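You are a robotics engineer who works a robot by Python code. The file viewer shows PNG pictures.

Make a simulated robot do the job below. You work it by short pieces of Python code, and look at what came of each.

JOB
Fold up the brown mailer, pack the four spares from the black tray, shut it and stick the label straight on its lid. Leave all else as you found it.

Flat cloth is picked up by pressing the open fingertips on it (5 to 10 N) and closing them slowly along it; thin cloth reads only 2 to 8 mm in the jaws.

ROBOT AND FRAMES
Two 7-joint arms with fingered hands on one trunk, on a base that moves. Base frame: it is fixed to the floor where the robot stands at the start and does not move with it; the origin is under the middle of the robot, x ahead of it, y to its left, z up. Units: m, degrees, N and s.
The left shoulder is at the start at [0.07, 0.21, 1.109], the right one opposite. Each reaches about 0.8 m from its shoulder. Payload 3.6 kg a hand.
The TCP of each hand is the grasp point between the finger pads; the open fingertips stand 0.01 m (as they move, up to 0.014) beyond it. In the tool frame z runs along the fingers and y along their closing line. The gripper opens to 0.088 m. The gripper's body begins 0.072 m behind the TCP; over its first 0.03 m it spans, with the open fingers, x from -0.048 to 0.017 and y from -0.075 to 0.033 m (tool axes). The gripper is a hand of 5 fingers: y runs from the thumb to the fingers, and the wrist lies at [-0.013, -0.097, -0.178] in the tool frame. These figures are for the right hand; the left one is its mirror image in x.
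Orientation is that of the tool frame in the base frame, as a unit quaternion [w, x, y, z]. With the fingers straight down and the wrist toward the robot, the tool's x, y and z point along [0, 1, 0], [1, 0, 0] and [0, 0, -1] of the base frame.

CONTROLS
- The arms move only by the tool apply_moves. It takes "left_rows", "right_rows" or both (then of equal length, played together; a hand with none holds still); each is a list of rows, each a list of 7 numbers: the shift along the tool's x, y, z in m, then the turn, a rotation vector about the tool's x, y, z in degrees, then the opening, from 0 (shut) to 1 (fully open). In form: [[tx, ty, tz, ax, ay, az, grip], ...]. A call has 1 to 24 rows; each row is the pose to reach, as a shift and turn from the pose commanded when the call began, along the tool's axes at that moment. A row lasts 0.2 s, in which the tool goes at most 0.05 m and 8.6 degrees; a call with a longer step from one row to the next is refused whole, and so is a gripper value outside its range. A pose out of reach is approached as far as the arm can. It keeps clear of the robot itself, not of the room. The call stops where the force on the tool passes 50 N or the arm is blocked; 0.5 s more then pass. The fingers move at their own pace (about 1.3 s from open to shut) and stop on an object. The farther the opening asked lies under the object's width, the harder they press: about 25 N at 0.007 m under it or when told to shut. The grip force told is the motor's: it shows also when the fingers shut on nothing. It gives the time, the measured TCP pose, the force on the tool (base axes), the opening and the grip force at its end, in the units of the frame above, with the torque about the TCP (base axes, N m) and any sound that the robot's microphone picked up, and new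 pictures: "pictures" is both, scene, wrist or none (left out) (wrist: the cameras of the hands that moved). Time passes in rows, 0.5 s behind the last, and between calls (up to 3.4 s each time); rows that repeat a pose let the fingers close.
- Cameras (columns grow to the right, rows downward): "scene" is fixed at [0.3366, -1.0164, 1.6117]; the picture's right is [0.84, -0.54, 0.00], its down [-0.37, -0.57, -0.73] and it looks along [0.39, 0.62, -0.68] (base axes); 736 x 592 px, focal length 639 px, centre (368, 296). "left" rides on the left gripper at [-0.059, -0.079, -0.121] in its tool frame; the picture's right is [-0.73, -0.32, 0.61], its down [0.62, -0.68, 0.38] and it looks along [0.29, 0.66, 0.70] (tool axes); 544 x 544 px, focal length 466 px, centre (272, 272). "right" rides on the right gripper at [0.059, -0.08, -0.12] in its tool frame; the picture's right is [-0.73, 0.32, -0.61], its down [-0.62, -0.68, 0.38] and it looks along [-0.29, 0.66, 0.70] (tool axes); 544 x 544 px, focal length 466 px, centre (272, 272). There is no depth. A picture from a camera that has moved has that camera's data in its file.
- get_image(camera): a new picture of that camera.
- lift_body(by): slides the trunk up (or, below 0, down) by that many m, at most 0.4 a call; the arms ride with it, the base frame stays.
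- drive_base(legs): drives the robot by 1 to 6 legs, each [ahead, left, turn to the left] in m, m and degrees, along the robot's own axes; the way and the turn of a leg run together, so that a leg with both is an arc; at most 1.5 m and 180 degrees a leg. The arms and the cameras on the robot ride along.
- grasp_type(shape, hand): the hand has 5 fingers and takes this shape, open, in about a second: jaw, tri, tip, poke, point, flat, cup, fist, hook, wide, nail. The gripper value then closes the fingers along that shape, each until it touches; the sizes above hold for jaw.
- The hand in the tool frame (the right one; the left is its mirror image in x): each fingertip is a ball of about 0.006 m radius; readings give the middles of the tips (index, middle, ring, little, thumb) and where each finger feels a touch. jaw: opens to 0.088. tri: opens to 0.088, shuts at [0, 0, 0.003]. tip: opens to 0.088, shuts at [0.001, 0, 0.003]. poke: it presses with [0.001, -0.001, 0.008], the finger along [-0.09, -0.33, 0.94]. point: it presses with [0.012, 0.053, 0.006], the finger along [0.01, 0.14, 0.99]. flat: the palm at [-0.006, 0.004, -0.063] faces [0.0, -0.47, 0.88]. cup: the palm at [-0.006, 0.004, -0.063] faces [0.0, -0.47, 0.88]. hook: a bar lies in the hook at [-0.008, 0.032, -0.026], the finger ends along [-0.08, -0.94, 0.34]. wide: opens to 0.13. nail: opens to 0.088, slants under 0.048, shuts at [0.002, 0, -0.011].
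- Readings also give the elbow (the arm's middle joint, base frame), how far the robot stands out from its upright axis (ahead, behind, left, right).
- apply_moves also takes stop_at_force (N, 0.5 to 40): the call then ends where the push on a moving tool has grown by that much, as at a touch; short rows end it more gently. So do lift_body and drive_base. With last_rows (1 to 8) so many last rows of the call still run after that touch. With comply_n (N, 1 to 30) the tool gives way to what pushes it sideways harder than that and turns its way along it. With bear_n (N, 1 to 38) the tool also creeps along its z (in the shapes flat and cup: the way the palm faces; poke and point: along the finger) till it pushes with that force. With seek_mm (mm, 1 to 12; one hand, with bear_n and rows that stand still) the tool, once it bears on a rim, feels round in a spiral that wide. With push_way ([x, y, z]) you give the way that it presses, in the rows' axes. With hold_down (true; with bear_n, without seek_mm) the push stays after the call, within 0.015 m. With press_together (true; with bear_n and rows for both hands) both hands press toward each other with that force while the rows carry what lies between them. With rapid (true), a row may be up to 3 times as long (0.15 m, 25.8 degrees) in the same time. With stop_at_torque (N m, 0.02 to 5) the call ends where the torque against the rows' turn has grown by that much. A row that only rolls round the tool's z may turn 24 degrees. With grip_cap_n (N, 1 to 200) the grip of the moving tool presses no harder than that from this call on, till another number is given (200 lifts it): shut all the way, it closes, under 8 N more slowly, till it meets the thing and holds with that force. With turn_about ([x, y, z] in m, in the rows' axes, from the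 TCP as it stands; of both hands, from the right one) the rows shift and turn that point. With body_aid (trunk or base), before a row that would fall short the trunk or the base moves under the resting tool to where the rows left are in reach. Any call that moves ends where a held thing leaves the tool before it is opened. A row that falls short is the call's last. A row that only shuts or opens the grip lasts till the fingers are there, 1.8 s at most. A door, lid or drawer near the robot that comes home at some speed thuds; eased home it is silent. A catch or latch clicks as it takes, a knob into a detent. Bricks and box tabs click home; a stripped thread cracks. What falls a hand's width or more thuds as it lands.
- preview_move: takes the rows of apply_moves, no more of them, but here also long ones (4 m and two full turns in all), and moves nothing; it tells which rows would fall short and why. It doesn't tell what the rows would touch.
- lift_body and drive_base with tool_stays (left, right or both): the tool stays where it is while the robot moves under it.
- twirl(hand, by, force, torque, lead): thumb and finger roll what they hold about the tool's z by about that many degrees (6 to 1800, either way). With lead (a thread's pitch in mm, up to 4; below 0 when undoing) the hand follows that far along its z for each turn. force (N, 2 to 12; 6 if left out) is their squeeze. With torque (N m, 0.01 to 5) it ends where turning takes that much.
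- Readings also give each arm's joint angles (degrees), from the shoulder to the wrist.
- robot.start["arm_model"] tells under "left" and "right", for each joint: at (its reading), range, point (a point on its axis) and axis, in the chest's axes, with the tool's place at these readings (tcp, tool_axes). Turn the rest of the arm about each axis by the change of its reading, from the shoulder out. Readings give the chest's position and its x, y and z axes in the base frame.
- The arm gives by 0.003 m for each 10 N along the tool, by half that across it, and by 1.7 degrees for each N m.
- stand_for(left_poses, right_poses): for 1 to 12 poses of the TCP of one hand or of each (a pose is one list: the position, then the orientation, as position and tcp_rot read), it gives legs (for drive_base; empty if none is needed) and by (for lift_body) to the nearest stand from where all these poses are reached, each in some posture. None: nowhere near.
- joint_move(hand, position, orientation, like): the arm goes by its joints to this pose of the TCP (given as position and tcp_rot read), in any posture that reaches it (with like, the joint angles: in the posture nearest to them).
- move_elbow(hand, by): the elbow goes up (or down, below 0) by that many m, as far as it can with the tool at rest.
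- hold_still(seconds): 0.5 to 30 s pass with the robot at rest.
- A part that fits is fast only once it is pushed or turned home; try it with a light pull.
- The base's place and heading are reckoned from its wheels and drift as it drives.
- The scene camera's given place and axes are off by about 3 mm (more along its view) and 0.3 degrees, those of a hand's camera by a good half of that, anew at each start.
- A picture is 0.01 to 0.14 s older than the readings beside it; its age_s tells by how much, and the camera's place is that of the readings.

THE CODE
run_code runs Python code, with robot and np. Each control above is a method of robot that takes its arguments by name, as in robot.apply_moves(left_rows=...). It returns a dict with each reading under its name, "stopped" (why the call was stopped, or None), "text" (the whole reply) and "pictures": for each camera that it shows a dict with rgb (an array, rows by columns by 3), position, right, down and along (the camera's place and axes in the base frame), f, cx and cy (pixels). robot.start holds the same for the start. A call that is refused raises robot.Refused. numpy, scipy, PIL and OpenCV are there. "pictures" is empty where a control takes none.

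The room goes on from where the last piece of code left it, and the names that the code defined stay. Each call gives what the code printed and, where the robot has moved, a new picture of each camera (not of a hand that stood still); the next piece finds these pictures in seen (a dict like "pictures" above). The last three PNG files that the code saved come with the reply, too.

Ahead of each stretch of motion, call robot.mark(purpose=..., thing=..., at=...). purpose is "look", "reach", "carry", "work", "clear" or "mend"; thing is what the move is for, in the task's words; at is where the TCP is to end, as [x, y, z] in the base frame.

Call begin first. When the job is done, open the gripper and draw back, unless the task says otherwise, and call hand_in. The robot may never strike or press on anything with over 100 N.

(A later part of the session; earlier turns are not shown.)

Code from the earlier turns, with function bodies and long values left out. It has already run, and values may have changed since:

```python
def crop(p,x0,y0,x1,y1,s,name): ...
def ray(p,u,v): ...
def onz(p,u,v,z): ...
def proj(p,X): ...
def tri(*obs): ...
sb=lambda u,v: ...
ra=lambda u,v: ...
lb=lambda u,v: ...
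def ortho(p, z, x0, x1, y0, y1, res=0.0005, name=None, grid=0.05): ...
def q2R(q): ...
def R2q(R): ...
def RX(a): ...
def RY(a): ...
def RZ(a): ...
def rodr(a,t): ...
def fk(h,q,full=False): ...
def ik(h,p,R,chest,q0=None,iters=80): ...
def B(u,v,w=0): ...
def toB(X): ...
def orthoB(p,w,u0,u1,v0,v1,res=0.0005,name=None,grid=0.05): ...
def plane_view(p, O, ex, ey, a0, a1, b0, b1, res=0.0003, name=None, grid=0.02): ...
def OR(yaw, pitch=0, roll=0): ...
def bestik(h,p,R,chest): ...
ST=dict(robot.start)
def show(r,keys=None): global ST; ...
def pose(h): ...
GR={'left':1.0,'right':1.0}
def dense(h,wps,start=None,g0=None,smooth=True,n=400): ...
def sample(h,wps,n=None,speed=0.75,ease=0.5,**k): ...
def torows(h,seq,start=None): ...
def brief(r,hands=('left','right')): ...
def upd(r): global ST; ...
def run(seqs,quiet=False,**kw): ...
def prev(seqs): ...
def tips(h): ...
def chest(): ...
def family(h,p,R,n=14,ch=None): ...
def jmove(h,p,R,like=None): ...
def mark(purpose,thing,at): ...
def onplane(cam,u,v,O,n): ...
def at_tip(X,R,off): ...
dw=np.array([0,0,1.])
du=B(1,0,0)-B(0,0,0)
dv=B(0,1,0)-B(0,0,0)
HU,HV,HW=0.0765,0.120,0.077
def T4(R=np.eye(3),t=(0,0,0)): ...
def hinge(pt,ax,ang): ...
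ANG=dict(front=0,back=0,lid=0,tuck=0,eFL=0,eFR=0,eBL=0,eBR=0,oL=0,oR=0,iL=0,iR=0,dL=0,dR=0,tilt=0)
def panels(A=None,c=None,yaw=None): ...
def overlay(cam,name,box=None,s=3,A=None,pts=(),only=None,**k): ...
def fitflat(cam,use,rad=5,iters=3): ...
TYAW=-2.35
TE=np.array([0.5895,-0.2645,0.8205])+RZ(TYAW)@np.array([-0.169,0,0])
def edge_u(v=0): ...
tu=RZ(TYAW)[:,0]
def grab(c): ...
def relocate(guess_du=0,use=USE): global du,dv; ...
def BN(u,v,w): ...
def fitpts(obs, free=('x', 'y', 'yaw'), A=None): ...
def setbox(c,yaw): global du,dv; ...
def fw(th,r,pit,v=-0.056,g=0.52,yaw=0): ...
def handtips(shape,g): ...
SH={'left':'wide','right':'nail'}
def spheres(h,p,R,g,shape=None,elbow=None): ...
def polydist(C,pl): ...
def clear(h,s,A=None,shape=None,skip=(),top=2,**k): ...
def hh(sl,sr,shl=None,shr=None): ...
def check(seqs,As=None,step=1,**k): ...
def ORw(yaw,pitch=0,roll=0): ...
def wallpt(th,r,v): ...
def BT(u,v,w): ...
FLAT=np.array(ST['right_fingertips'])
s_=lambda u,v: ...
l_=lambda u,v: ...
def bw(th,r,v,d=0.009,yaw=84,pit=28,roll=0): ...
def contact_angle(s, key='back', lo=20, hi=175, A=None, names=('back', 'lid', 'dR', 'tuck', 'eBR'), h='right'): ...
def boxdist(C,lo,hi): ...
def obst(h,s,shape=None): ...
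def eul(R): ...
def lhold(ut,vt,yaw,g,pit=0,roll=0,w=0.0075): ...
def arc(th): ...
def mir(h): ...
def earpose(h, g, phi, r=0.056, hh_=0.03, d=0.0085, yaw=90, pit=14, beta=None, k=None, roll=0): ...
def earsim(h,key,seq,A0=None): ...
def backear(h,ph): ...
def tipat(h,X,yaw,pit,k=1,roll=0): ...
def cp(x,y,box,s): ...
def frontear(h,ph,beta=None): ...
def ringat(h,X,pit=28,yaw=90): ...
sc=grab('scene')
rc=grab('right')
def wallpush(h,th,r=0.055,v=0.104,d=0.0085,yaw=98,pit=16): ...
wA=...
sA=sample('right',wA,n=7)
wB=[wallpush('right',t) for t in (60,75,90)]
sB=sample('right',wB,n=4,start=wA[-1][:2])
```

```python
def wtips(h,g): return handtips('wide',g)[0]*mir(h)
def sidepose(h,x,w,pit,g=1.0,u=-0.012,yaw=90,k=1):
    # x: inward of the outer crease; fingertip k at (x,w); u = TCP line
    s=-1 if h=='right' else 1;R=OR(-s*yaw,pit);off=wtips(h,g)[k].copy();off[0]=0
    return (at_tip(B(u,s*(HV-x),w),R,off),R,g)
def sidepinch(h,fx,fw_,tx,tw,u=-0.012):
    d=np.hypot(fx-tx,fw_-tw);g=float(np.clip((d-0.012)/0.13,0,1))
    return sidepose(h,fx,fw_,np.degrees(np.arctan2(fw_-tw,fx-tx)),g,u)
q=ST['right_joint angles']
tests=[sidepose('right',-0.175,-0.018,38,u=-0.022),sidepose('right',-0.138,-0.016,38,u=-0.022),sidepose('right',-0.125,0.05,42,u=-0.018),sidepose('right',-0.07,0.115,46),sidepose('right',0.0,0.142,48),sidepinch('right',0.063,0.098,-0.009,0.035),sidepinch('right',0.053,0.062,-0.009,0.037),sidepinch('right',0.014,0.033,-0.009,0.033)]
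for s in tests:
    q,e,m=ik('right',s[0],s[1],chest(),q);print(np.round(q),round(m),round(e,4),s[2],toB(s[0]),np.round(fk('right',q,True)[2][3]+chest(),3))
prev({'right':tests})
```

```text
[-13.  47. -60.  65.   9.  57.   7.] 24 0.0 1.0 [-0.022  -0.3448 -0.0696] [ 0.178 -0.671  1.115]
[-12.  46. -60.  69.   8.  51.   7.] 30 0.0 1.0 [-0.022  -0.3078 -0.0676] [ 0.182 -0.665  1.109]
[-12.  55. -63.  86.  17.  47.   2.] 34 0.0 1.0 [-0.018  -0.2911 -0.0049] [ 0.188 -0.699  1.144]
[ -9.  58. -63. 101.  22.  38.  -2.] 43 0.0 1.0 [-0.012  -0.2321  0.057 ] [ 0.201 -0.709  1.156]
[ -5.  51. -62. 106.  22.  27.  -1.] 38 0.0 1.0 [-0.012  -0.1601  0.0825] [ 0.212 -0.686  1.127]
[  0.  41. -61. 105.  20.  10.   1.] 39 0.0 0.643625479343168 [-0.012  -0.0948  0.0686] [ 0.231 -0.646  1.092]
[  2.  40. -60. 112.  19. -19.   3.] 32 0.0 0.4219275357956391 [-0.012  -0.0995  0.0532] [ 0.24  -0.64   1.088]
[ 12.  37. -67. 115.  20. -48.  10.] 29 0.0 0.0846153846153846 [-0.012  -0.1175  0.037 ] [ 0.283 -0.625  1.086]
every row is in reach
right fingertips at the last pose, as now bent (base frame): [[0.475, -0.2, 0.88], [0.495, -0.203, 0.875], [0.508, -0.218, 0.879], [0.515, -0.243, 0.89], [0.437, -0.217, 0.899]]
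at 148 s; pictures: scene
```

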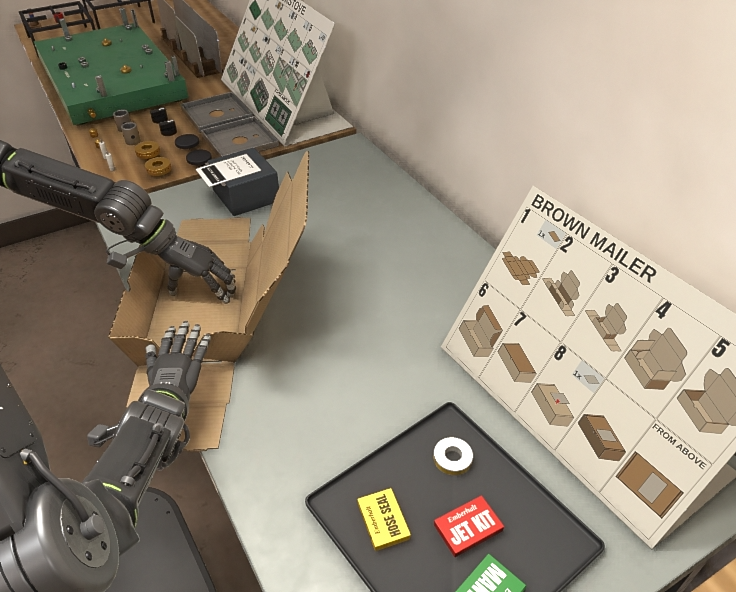

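```python
mark('mend','mailer back wall',wB[-1][0])
r=run({'right':sA+sB},pictures='none')
print([np.round(toB(t),4) for t in tips('right')])
sc=grab('scene');overlay(sc,'a.png',(50,90,370,460),3,A={'back':86})
```

```text
t 151.9 stopped: None
  right B [ 0.1041 -0.1752  0.0142] cmd-meas [ 0.0011  0.0005 -0.0011] ang 0.1 F [1.6, -0.5, 0.2] T [0.0, 0.06, -0.09] w 0.0807 gf 0.1 
    q [48.6, 52.1, -108.3, 95.6, 27.7, 6.9, 19.5] elbow [0.373, -0.6925, 1.1926]
  | left_still pressing with: 22
  | left_touch: [[-0.005, 0.0482, 0.0071], [0.0056, 0.0538, 0.007], -, -, [-0.0012, -0.0556, 0.0052]]
  | right_touch: [[0.0147, 0.082, -0.023], -, -, -, -]
  | right joints allow a turn about the tool's z of: [100.0, -250.0]
[array([ 0.0839, -0.1056,  0.0586]), array([ 0.1019, -0.0936,  0.054 ]), array([ 0.1218, -0.0983,  0.0562]), array([ 0.1428, -0.1161,  0.0605]), array([ 0.0653, -0.1467,  0.0655])]
at 152 s; pictures: scene, right, a.png
```

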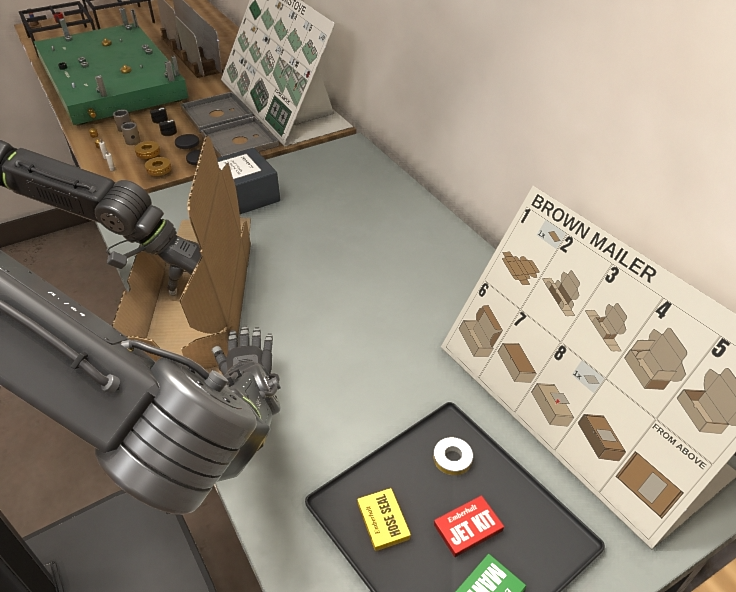

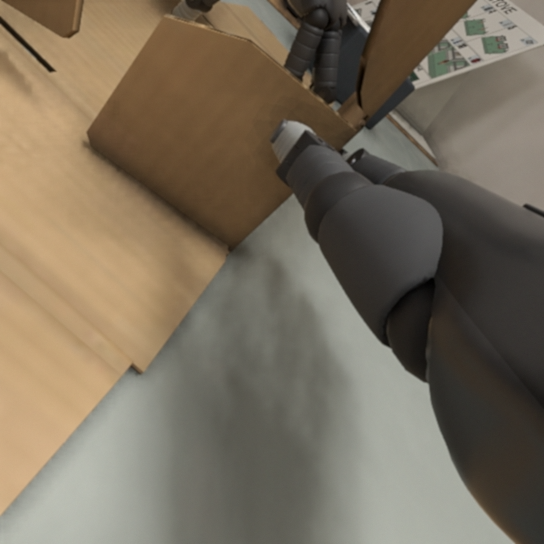

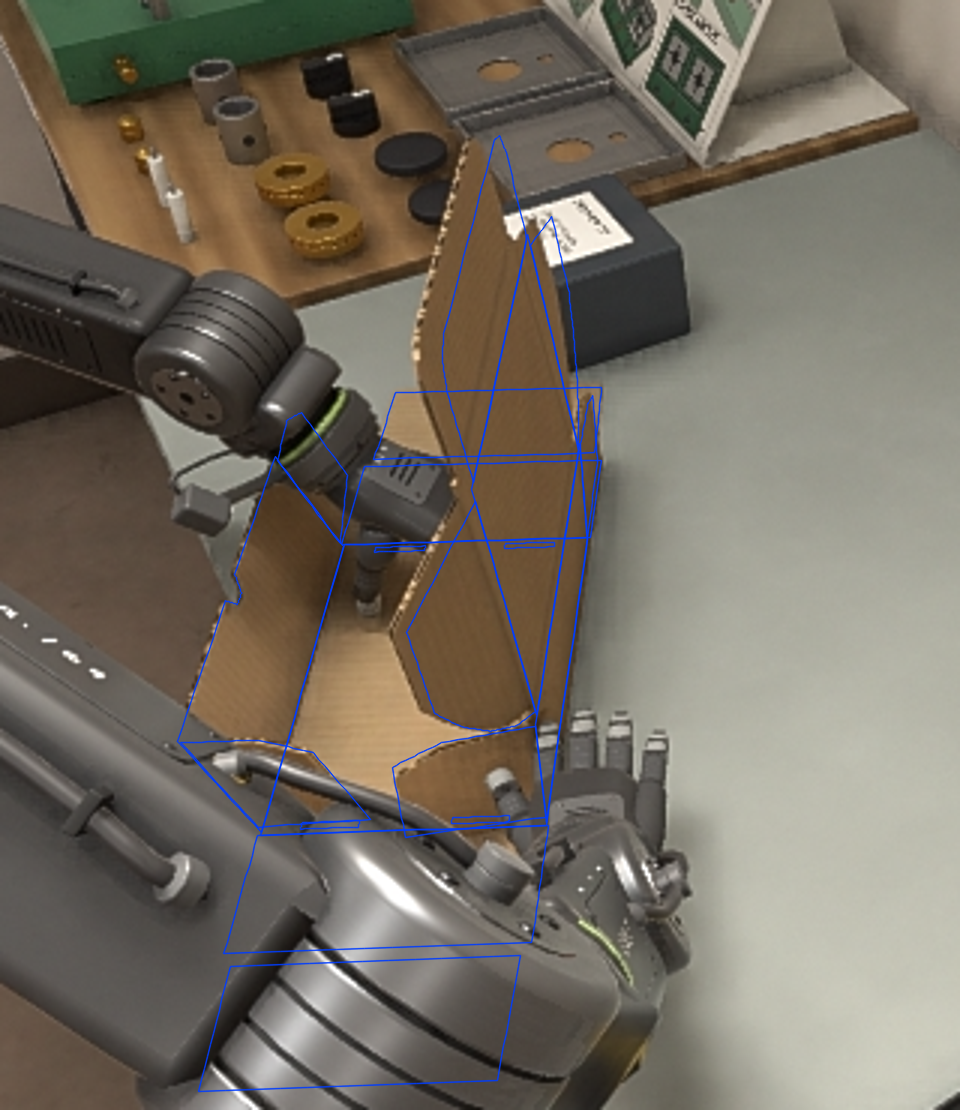

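```python
P0=sidepose('right',-0.18,-0.018,38,u=-0.022)
wA=[wallpush('right',76),wallpush('right',60,v=0.112),tipat('right',(0.12,-0.17,0.05),96,19),tipat('right',(0.04,-0.255,0.045),92,28),(P0[0]+dw*0.012-dv*0.014+du*0.004,P0[1],1.0),(P0[0]-dv*0.008,P0[1],1.0)]
sA=sample('right',wA,n=10)
check({'right':sA},[{'back':67}]*10,top=2);prev({'right':sA})
print([np.round(toB(sA[-1][0]+sA[-1][1]@t),3) for t in FLAT], edge_u(-0.3),edge_u(-0.35),edge_u(-0.5))
```

```text
0 ('r', [(-2, 'back', 'f0'), (-2, 'eBR', 'f0')]) hh (129, 'f0', 'f1')
1 ('r', [(12, 'back', 'f0'), (13, 'eBR', 'f0')]) hh (151, 'f0', 'f1')
2 ('r', [(37, 'back', 'f1'), (37, 'eBR', 'f1')]) hh (182, 'f0', 'f1')
3 ('r', [(46, 'oR', 'f0'), (47, 'table', 'f0')]) hh (205, 'f0', 'f1')
4 ('r', [(43, 'iR', 'f0'), (46, 'oR', 'f1')]) hh (227, 'f0', 'f1')
5 ('r', [(40, 'iR', 'f0'), (40, 'table', 'th')]) hh (252, 'f0', 'f1')
6 ('r', [(27, 'table', 'th'), (34, 'iR', 'f0')]) hh (272, 'cam', 'f1')
7 ('r', [(2, 'table', 'flange'), (23, 'iR', 'f1')]) hh (288, 'cam', 'f1')
8 ('r', [(-24, 'table', 'flange'), (19, 'iR', 'f1')]) hh (302, 'cam', 'f1')
9 ('r', [(-43, 'table', 'wrist'), (9, 'iR', 'f1')]) hh (303, 'cam', 'f1')
every row is in reach
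right fingertips at the last pose, as now bent (base frame): [[0.33, -0.43, 0.82], [0.352, -0.43, 0.819], [0.365, -0.447, 0.818], [0.37, -0.473, 0.815], [0.291, -0.45, 0.812]]
[array([-0.032, -0.307, -0.004]), array([-0.013, -0.298, -0.001]), array([ 0.005, -0.305, -0.003]), array([ 0.023, -0.326, -0.008]), array([-0.056, -0.345, -0.009])] 0.05716386195662439 0.08338068705068057 0.16203116233284925
at 152 s; pictures: scene
```

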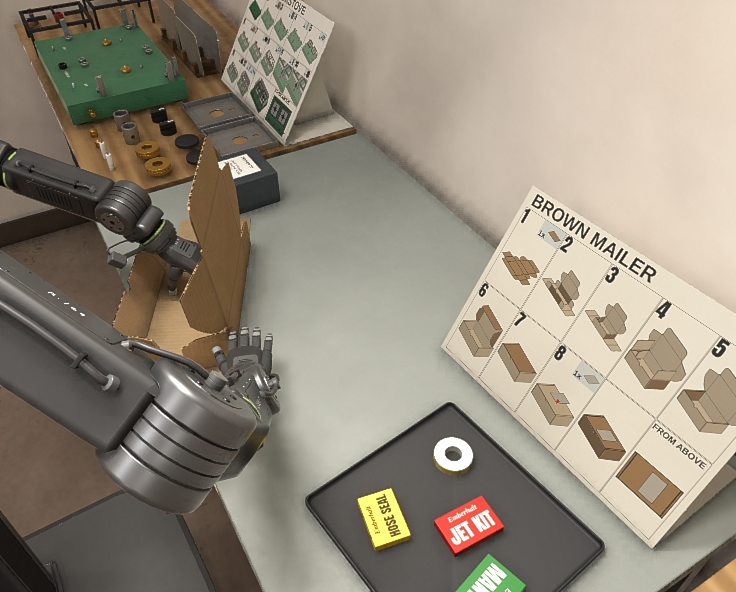

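```python
print(TE,TYAW,tu)
TN=RZ(TYAW)[:,0]
def tabledist(C):
    e=-(C[:,:2]-np.array(TE)[:2])@TN[:2];z=C[:,2]-0.819
    return np.where((e<0)&(z<0),np.maximum(e,z),np.hypot(np.maximum(e,0),np.maximum(z,0)))
def clear(h,s,A=None,shape=None,skip=(),top=2,**k):
    C,r,nm=spheres(h,*s,shape=shape);out=[]
    for n,pl in panels(A,**k).items():
        if n.startswith('slot') or n in skip: continue
        d=polydist(C,pl)-r;i=d.argmin();out.append((round(float(d[i])*1000),n,nm[i]))
    d=tabledist(C)-r;i=d.argmin();out.append((round(float(d[i])*1000),'table',nm[i]))
    return sorted(out)[:top]
check({'right':sA},[{'back':67}]*10,top=2)
print(clear('right',sA[-1],shape='wide',top=3))
if min(clear('right',s,{'back':67},skip=('back','eBR'),top=1)[0][0] for s in sA)>5:
    mark('reach','mailer right side panel',sA[-1][0])
    r=run({'right':sA},pictures='none')
    r=robot.grasp_type(shape='wide',hand='right');upd(r);SH['right']='wide';GR['right']=1.0;brief(r,('right',))
    print([np.round(toB(t),4) for t in tips('right')],ST['right_fingertips'])
    sc=grab('scene');overlay(sc,'a.png',(50,120,370,520),2.6,A={'back':66})
    rc=grab('right');overlay(rc,'c.png',None,1.6,A={'back':66})
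```

```text
[ 0.4206 -0.2576  0.8205] -2.35 [ 0.9992 -0.041  -0.    ]
0 ('r', [(-2, 'back', 'f0'), (-2, 'eBR', 'f0')]) hh (129, 'f0', 'f1')
1 ('r', [(12, 'back', 'f0'), (13, 'eBR', 'f0')]) hh (151, 'f0', 'f1')
2 ('r', [(37, 'back', 'f1'), (37, 'eBR', 'f1')]) hh (182, 'f0', 'f1')
3 ('r', [(46, 'oR', 'f0'), (47, 'table', 'f0')]) hh (205, 'f0', 'f1')
4 ('r', [(43, 'iR', 'f0'), (46, 'oR', 'f1')]) hh (227, 'f0', 'f1')
5 ('r', [(40, 'iR', 'f0'), (43, 'table', 'f0')]) hh (252, 'f0', 'f1')
6 ('r', [(34, 'iR', 'f0'), (36, 'table', 'f3')]) hh (272, 'cam', 'f1')
7 ('r', [(23, 'iR', 'f1'), (28, 'table', 'f3')]) hh (288, 'cam', 'f1')
8 ('r', [(19, 'iR', 'f1'), (35, 'table', 'f3')]) hh (302, 'cam', 'f1')
9 ('r', [(9, 'iR', 'f1'), (36, 'table', 'f3')]) hh (303, 'cam', 'f1')
[(25, 'iR', 'f1'), (42, 'table', 'f3'), (103, 'oR', 'f1')]
t 155.5 stopped: None
  right B [-0.0225 -0.3581 -0.0685] cmd-meas [ 0.0006  0.     -0.0011] ang 0.1 F [0.1, -0.1, 1.1] T [0.02, 0.0, -0.03] w 0.0 gf 0.2 
    q [8.2, 50.2, -102.2, 63.8, 41.0, 65.7, -9.9] elbow [0.2426, -0.6815, 1.1221]
  | left_still pressing with: 22
  | left_touch: [[-0.0047, 0.0492, 0.0067], [0.007, 0.0544, 0.0078], -, -, [-0.0002, -0.0538, 0.0049]]
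  | right joints allow a turn about the tool's z of: [150.0, -120.0]
t 156.4 stopped: None
  right B [-0.0226 -0.3581 -0.0685] cmd-meas [ 0.0007 -0.0001 -0.0011] ang 0.1 F [-0.1, -0.7, 0.0] T [0.0, 0.0, -0.01] w 0.1085 gf 0.1 
    q [8.2, 50.2, -102.2, 63.8, 41.0, 65.7, -10.0] elbow [0.2426, -0.6815, 1.1221]
  | left_still pressing with: 22
  | left_touch: [[-0.0054, 0.0493, 0.0073], [0.0073, 0.0541, 0.0064], -, -, [0.0, -0.0533, 0.005]]
[array([-0.0273, -0.3111, -0.015 ]), array([-0.014 , -0.308 , -0.0154]), array([ 0.0017, -0.311 , -0.013 ]), array([ 0.0179, -0.3261, -0.0034]), array([-0.0318, -0.4125, -0.1019])] [[0.0045, 0.07, -0.0131], [-0.0088, 0.0722, -0.0109], [-0.0245, 0.0712, -0.0146], [-0.0407, 0.0652, -0.0315], [0.0093, -0.0634, -0.0073]]
at 156 s; pictures: scene, right, a.png, c.png
```

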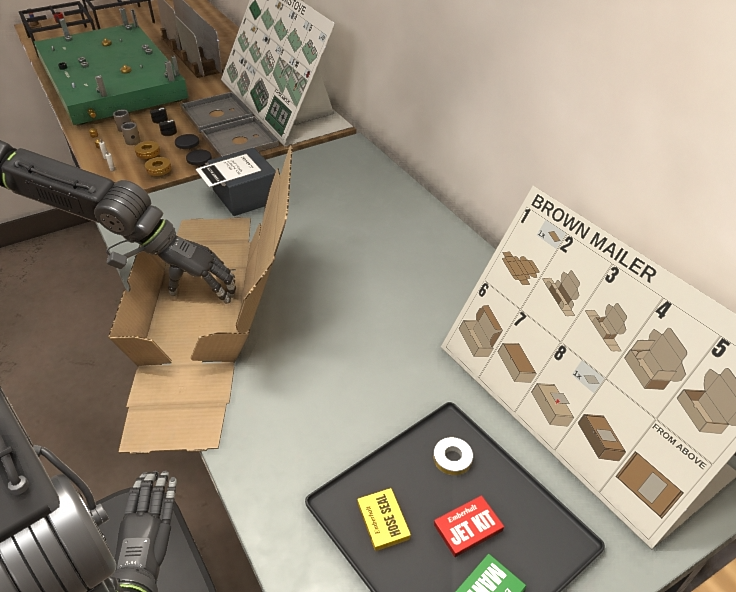

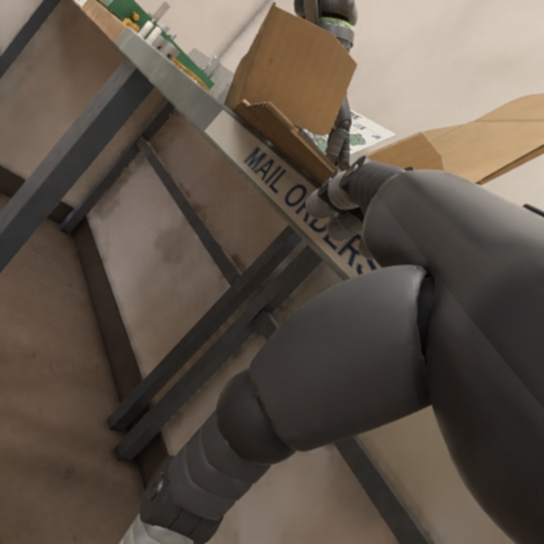

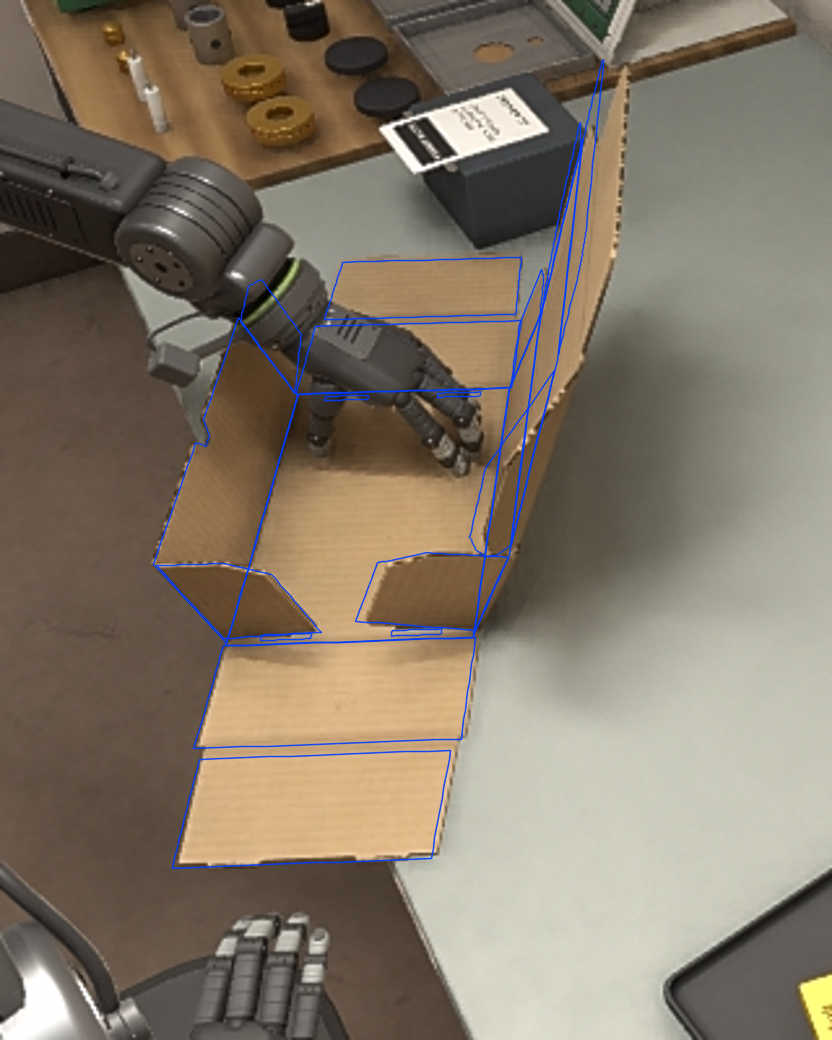

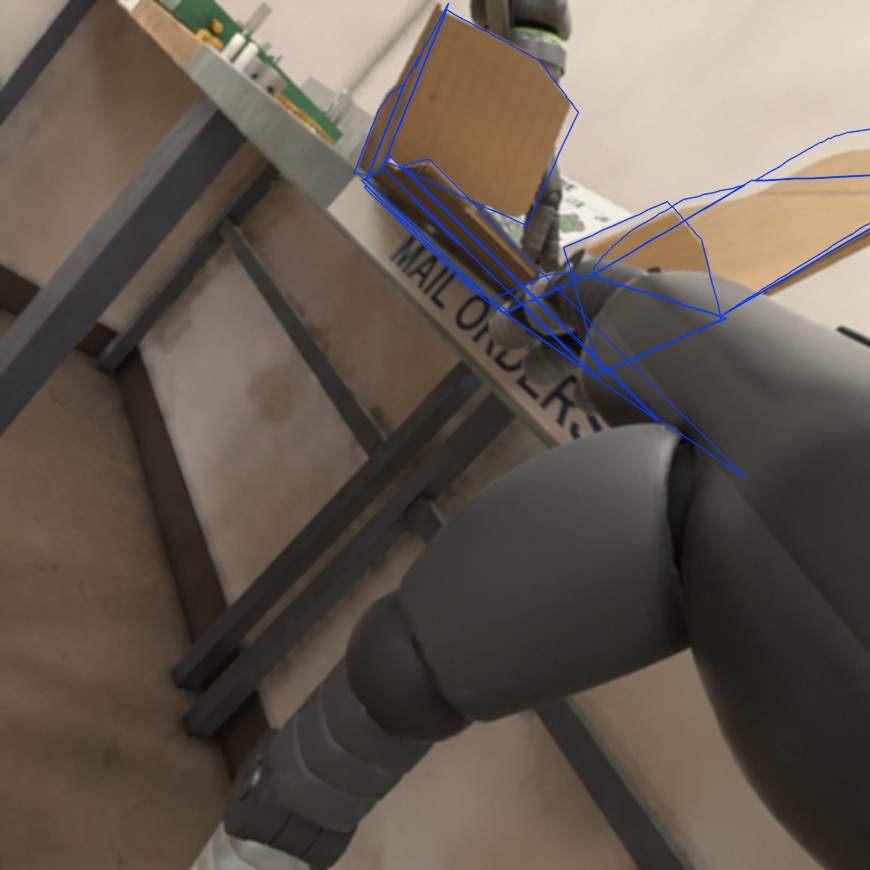

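```python
ANG.update(back=64,lid=4,eBR=76)
def lift(h,al,rho=0.137,d=0.008,pit=None,u=-0.012):
    a=np.radians(al);return sidepose(h,-rho*np.cos(a)-d*np.sin(a),rho*np.sin(a)-d*np.cos(a),np.interp(al,[0,90],[42,48]) if pit is None else pit,u=u)
wA=[sidepose('right',-0.165,-0.025,41,u=-0.022),sidepose('right',-0.139,-0.021,42,u=-0.022),lift('right',8,u=-0.021),lift('right',28,u=-0.018),lift('right',48,u=-0.015),lift('right',68),lift('right',88)]
sA=sample('right',wA,n=12,ease=0.4)
for s in sA:
    ca=contact_angle(s,key='oR',lo=-5,hi=100,names=('oR','iR'));print(ca,clear('right',s,{'oR':ca[0] if ca else 0},top=4))
prev({'right':sA})
```

```text
None [(19, 'iR', 'f2'), (36, 'table', 'f3'), (91, 'oR', 'f1'), (160, 'eFR', 'f1')]
(np.float64(-2.0), 'iR', 'f3') [(3, 'iR', 'f3'), (27, 'table', 'f3'), (72, 'oR', 'f1'), (142, 'eFR', 'f1')]
(np.float64(1.0), 'iR', 'f3') [(3, 'iR', 'f3'), (19, 'table', 'f3'), (55, 'oR', 'f1'), (124, 'eFR', 'f1')]
(np.float64(12.0), 'iR', 'f3') [(4, 'iR', 'f3'), (26, 'table', 'f3'), (53, 'oR', 'f1'), (116, 'eFR', 'f1')]
(np.float64(22.0), 'iR', 'f3') [(3, 'iR', 'f3'), (42, 'table', 'f2'), (51, 'oR', 'f1'), (109, 'eFR', 'f1')]
(np.float64(32.0), 'iR', 'f3') [(2, 'iR', 'f3'), (52, 'oR', 'f1'), (63, 'table', 'f2'), (101, 'eFR', 'f0')]
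(np.float64(43.0), 'iR', 'f2') [(3, 'iR', 'f2'), (51, 'oR', 'f1'), (72, 'table', 'th'), (86, 'eFR', 'f0')]
(np.float64(54.0), 'iR', 'f1') [(3, 'iR', 'f1'), (51, 'oR', 'f1'), (61, 'table', 'th'), (72, 'eFR', 'f0')]
(np.float64(65.0), 'iR', 'f1') [(3, 'iR', 'f1'), (52, 'oR', 'f1'), (53, 'table', 'th'), (61, 'eFR', 'f0')]
(np.float64(74.0), 'iR', 'f1') [(3, 'iR', 'f1'), (46, 'table', 'th'), (51, 'oR', 'f1'), (54, 'eFR', 'f0')]
(np.float64(82.0), 'iR', 'f1') [(2, 'iR', 'f1'), (42, 'table', 'th'), (51, 'eFR', 'f0'), (51, 'oR', 'f1')]
(np.float64(89.0), 'iR', 'f1') [(3, 'iR', 'f1'), (38, 'table', 'th'), (51, 'oR', 'f1'), (52, 'eFR', 'f0')]
every row is in reach
right fingertips at the last pose, as now bent (base frame): [[0.43, -0.288, 0.96], [0.443, -0.293, 0.96], [0.454, -0.303, 0.963], [0.459, -0.326, 0.969], [0.386, -0.366, 0.855]]
at 156 s; pictures: scene
```

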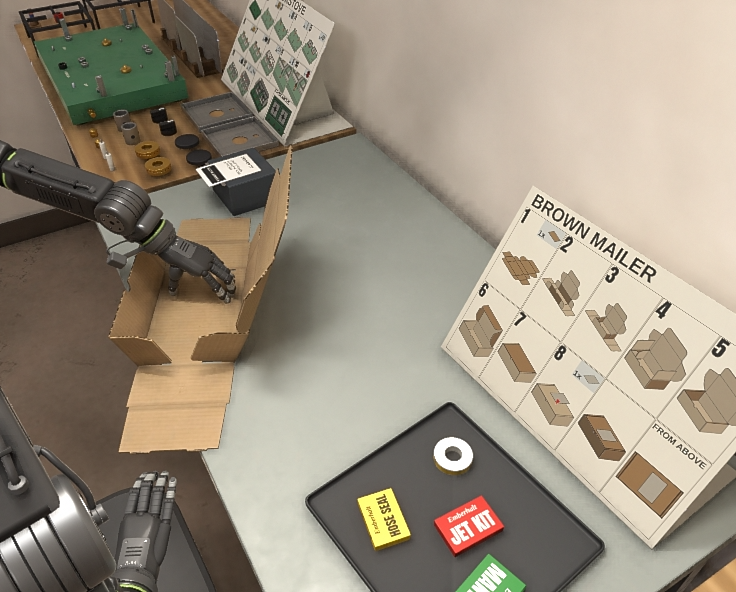

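```python
wA=[sidepose('right',-0.165,-0.029,41,u=-0.022),sidepose('right',-0.139,-0.025,42,u=-0.022),lift('right',6,u=-0.021),lift('right',28,u=-0.018),lift('right',48,u=-0.015),lift('right',68),lift('right',88)]
sA=sample('right',wA,n=13,ease=0.4)
mark('work','mailer right side wall',wA[-1][0])
r=run({'right':sA},pictures='none')
print([np.round(toB(t),4) for t in tips('right')])
sc=grab('scene');overlay(sc,'a.png',(50,120,370,460),3,A={'oR':80,'iR':20,'eFR':85,'eBR':85})
rc=grab('right');overlay(rc,'c.png',None,1.6,A={'oR':80,'iR':20,'eFR':85,'eBR':85})
```

```text
t 159.7 stopped: None
  right B [-0.0111 -0.1732  0.0786] cmd-meas [-0.0007  0.0006 -0.0013] ang 0.2 F [-0.9, -0.9, 0.3] T [0.04, -0.02, 0.0] w 0.1297 gf 0.0 
    q [18.6, 56.1, -93.6, 105.4, 51.5, 38.3, -23.4] elbow [0.2769, -0.6997, 1.1539]
  | left_still pressing with: 22
  | left_touch: [[-0.0048, 0.0495, 0.0073], [0.007, 0.0538, 0.0064], -, -, [-0.0008, -0.055, 0.0051]]
  | right_touch: [-, [-0.0056, 0.0757, -0.0049], -, -, -]
  | right joints allow a turn about the tool's z of: [140.0, -110.0]
[array([-0.0154, -0.1351,  0.1379]), array([-0.0021, -0.1328,  0.1394]), array([ 0.0118, -0.1354,  0.141 ]), array([ 0.0267, -0.1522,  0.1486]), array([-0.011 , -0.2302,  0.0354])]
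at 160 s; pictures: scene, right, a.png, c.png
```

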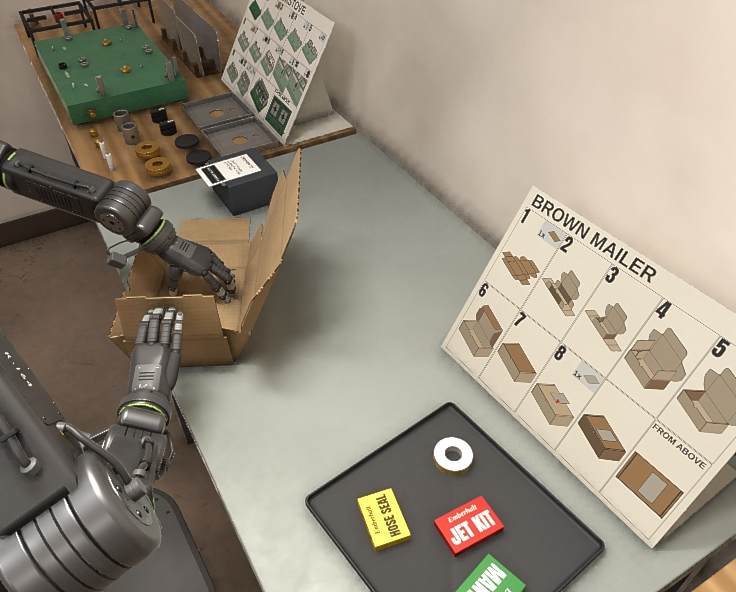

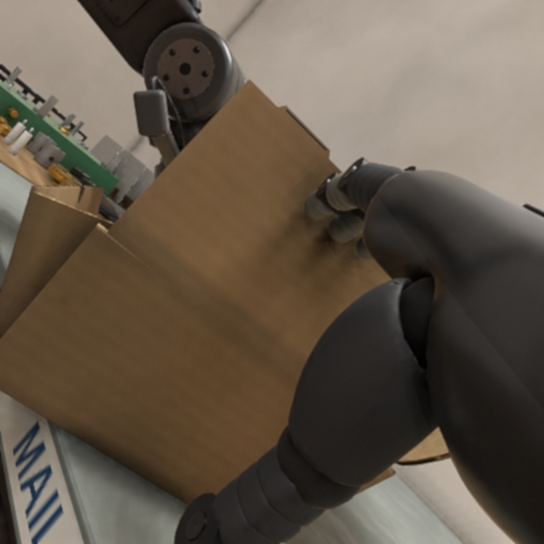

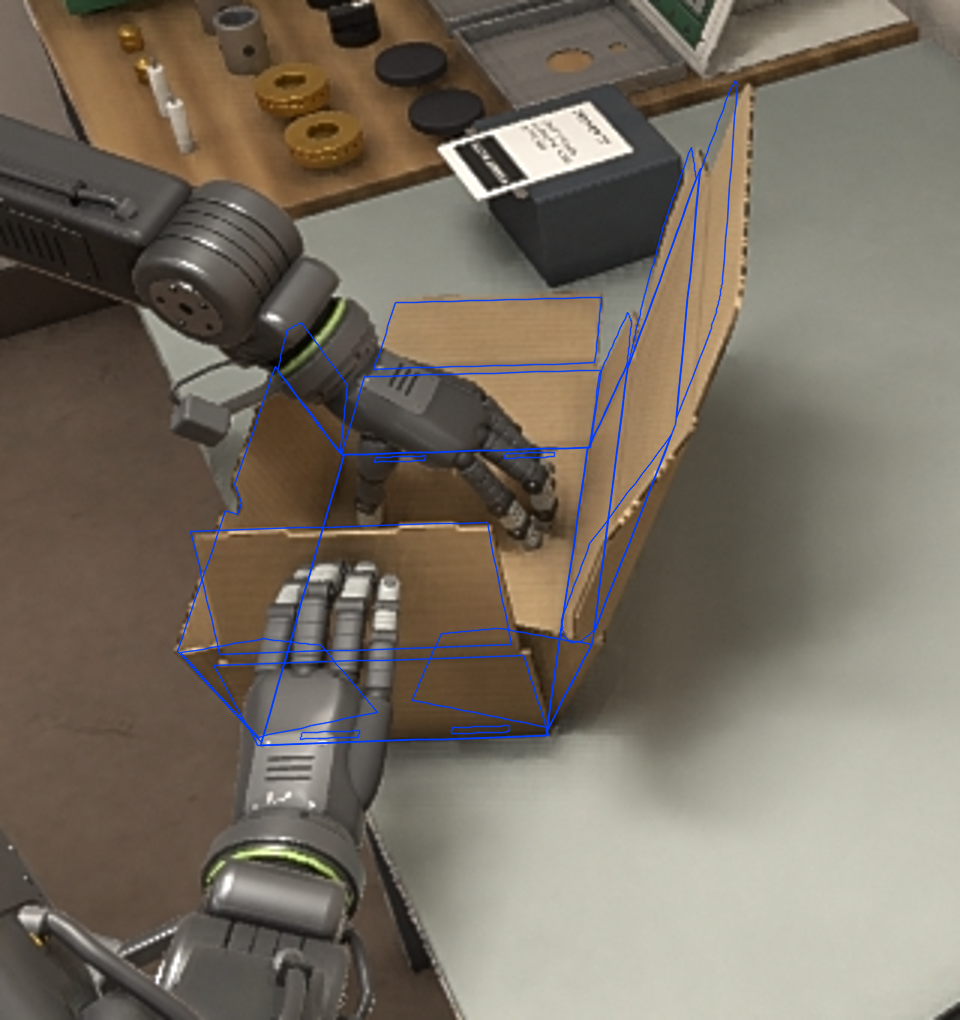

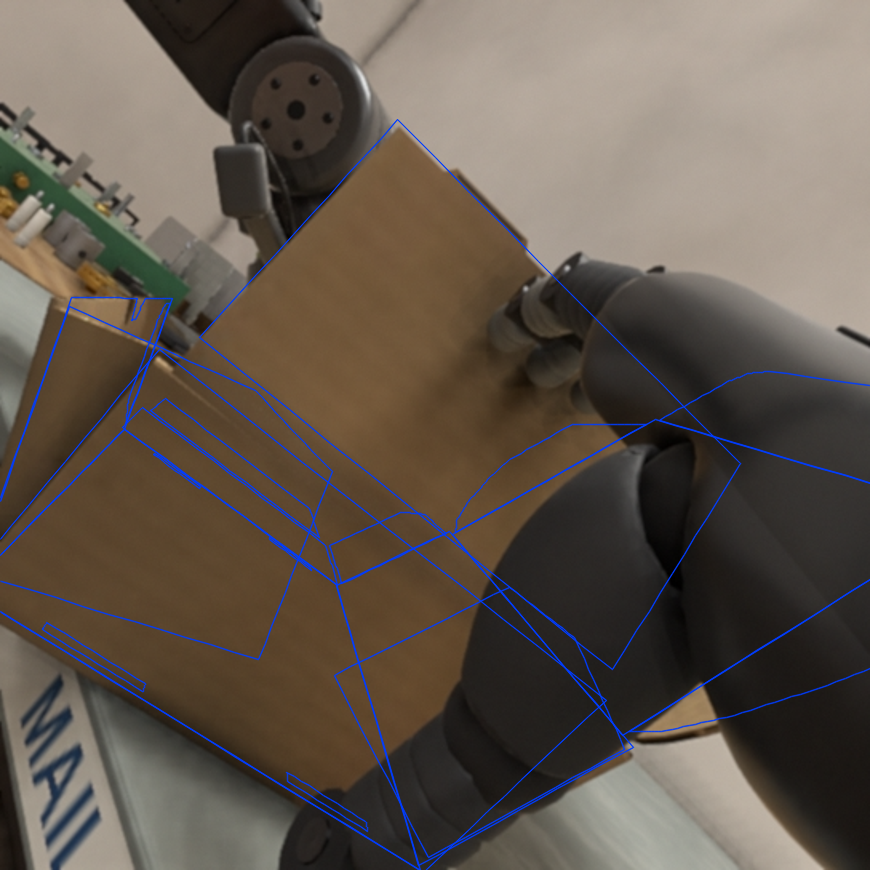

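```python
ANG.update(back=62,oR=80,iR=20,eFR=85,eBR=85)
def ftip(phi,r=0.054,d=0.008):
    f=np.radians(phi);return (0.008*np.sin(f/2)+r*np.sin(f)-d*np.cos(f),0.079+0.008*np.cos(f/2)+r*np.cos(f)+d*np.sin(f))
wB=[sidepose('right',*ftip(25),48,0.96),sidepose('right',*ftip(50),48,0.84),sidepinch('right',*ftip(72),-0.016,0.034),sidepinch('right',*ftip(95),-0.009,0.036)]
sB=sample('right',wB,n=7,ease=0.4)
for s in sB:
    ca=contact_angle(s,key='iR',lo=0,hi=180,names=('iR',),A={'oR':90});print(round(s[2],2),ca,clear('right',s,{'oR':90,'iR':ca[0] if ca else 0},top=4))
mark('work','mailer right inner wall',wB[-1][0])
r=run({'right':sB},pictures='none')
print([np.round(toB(t),4) for t in tips('right')])
sc=grab('scene');overlay(sc,'a.png',(50,120,370,460),3,A={'oR':90,'iR':95,'eFR':90,'eBR':90})
rc=grab('right');overlay(rc,'c.png',None,1.6,A={'oR':90,'iR':95,'eFR':90,'eBR':90},only=('oR','iR','eFR','eBR','front'))
```

```text
0.98 (np.float64(11.0), 'iR', 'f1') [(2, 'iR', 'f1'), (37, 'table', 'th'), (53, 'oR', 'f1'), (54, 'eBR', 'f2')]
0.95 (np.float64(29.0), 'iR', 'f1') [(2, 'iR', 'f1'), (35, 'table', 'th'), (54, 'eBR', 'f2'), (54, 'oR', 'f1')]
0.83 (np.float64(53.0), 'iR', 'f1') [(2, 'iR', 'f1'), (30, 'eFR', 'th'), (33, 'oR', 'th'), (33, 'table', 'th')]
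0.69 (np.float64(77.0), 'iR', 'f1') [(2, 'iR', 'f1'), (4, 'eFR', 'th'), (8, 'oR', 'th'), (20, 'eBR', 'th')]
0.64 (np.float64(87.0), 'iR', 'f1') [(1, 'eFR', 'th'), (2, 'iR', 'f1'), (4, 'oR', 'th'), (19, 'eBR', 'th')]
0.6 (np.float64(93.0), 'iR', 'f1') [(-1, 'eFR', 'th'), (2, 'iR', 'f1'), (3, 'oR', 'th'), (19, 'eBR', 'th')]
0.57 (np.float64(97.0), 'iR', 'f1') [(-1, 'eFR', 'th'), (2, 'iR', 'f1'), (2, 'oR', 'th'), (18, 'eBR', 'th')]
t 161.8 stopped: None
  right B [-0.0128 -0.0966  0.0694] cmd-meas [ 0.0009 -0.0001 -0.005 ] ang 0.6 F [0.0, -0.7, 8.0] T [0.2, -0.13, -0.02] w 0.0718 gf 7.4 
    q [9.8, 44.9, -73.6, 107.8, 76.5, 10.3, -50.6] elbow [0.2674, -0.6592, 1.1047]
  | left_still pressing with: 22
  | left_touch: [[-0.0049, 0.0491, 0.0063], [0.0072, 0.0537, 0.0073], -, -, [0.0017, -0.0519, 0.0044]]
  | right_touch: [[0.0049, 0.0438, 0.0061], [-0.0092, 0.0502, 0.0076], -, -, [0.0, -0.0224, 0.0081]]
  | right joints allow a turn about the tool's z of: [140.0, -100.0]
[array([-0.0176, -0.0579,  0.0952]), array([-0.0044, -0.0562,  0.097 ]), array([ 0.0098, -0.0564,  0.0992]), array([ 0.0228, -0.0681,  0.111 ]), array([-0.0129, -0.1153,  0.0491])]
at 162 s; pictures: scene, right, left, a.png, c.png
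```

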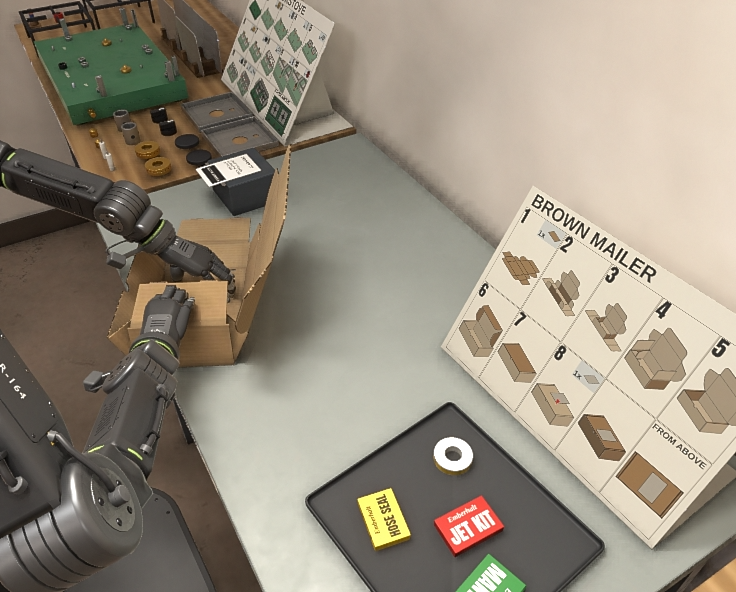

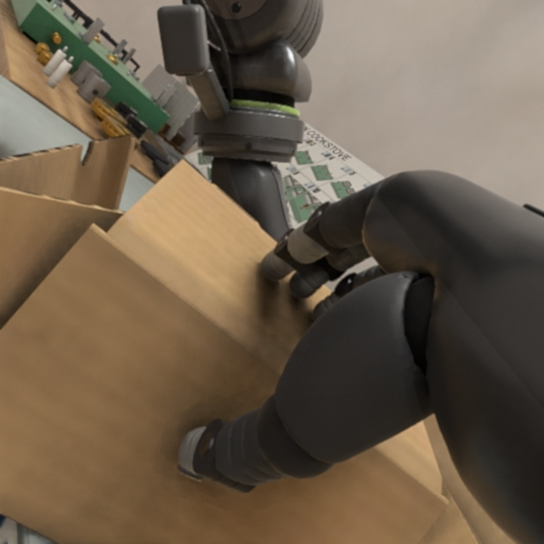

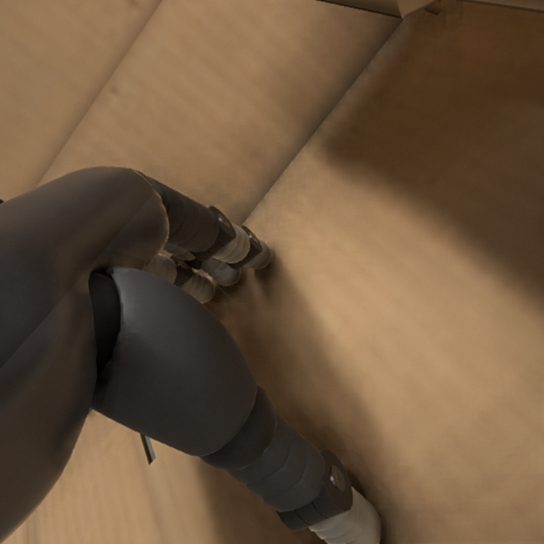

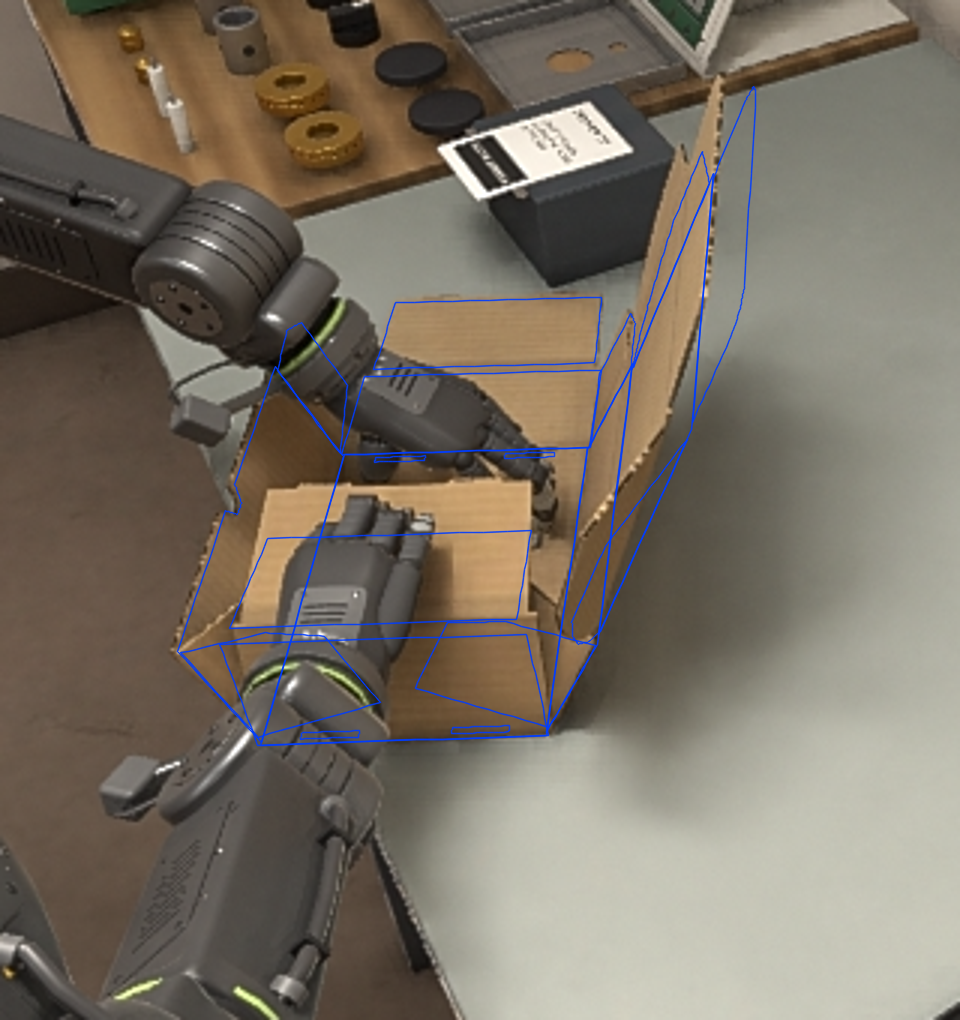

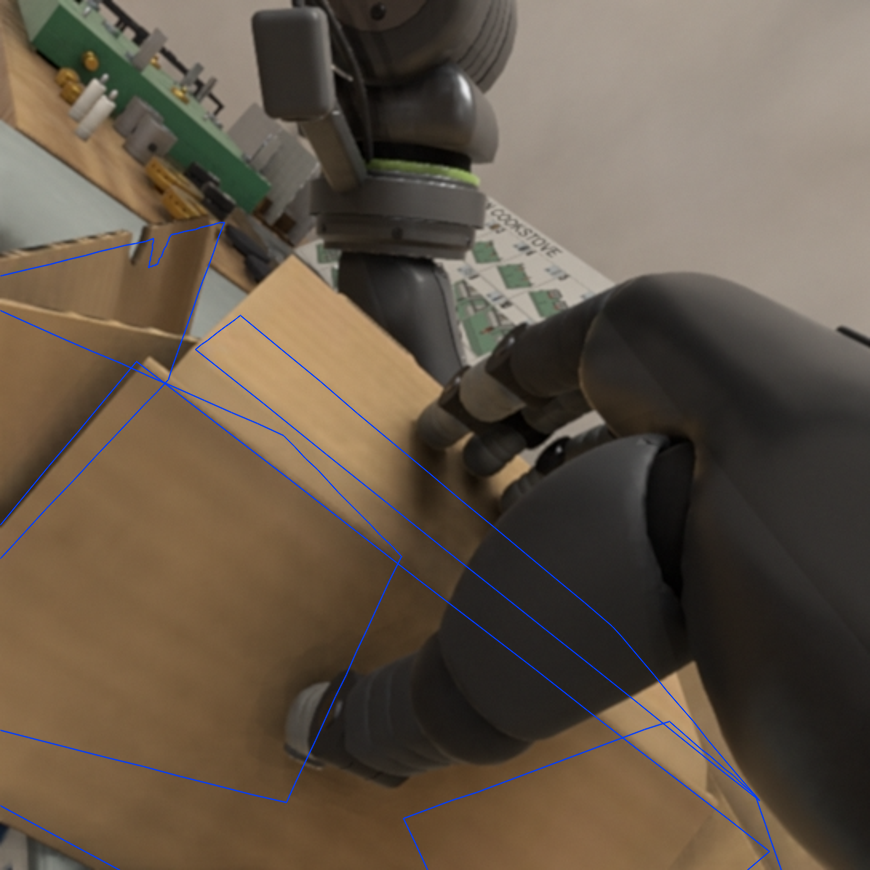

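```python
crop(sc,95,255,275,385,6,'a.png')
lc=grab('left');crop(lc,244,0,544,150,3.4,'b.png')
print(ST['right_fingertips'],ST['right_grip_width'],GR['right'])
obs=[(sc,'iR',1,*cp(267,490,(50,120),3)),(sc,'iR',2,*cp(531,482,(50,120),3)),(rc,'iR',1,297/1.6,258/1.6),(rc,'oR',1,148/1.6,357/1.6),(sc,'oR',2,*cp(536,620,(50,120),3))]
A,_,_=fitpts(obs,('oR','iR'),{'oR':100,'iR':70})
overlay(sc,'c.png',(95,255,275,385),6,A={**A,'back':66,'eFR':120,'eBR':120})
```

```text
[[0.0048, 0.0464, 0.0029], [-0.0084, 0.0489, 0.0025], [-0.0225, 0.0501, 0.0006], [-0.0355, 0.0479, -0.0159], [0.0, -0.0272, 0.0048]] 0.0718 0.5731786402599282
{'oR': np.float64(98.2398), 'iR': np.float64(71.2174)} res [-1.4  3.2 -1.   3.2 -2.  -2.9  2.4 -4.  -2.2 -0.1]
at 162 s; pictures: a.png, b.png, c.png
```

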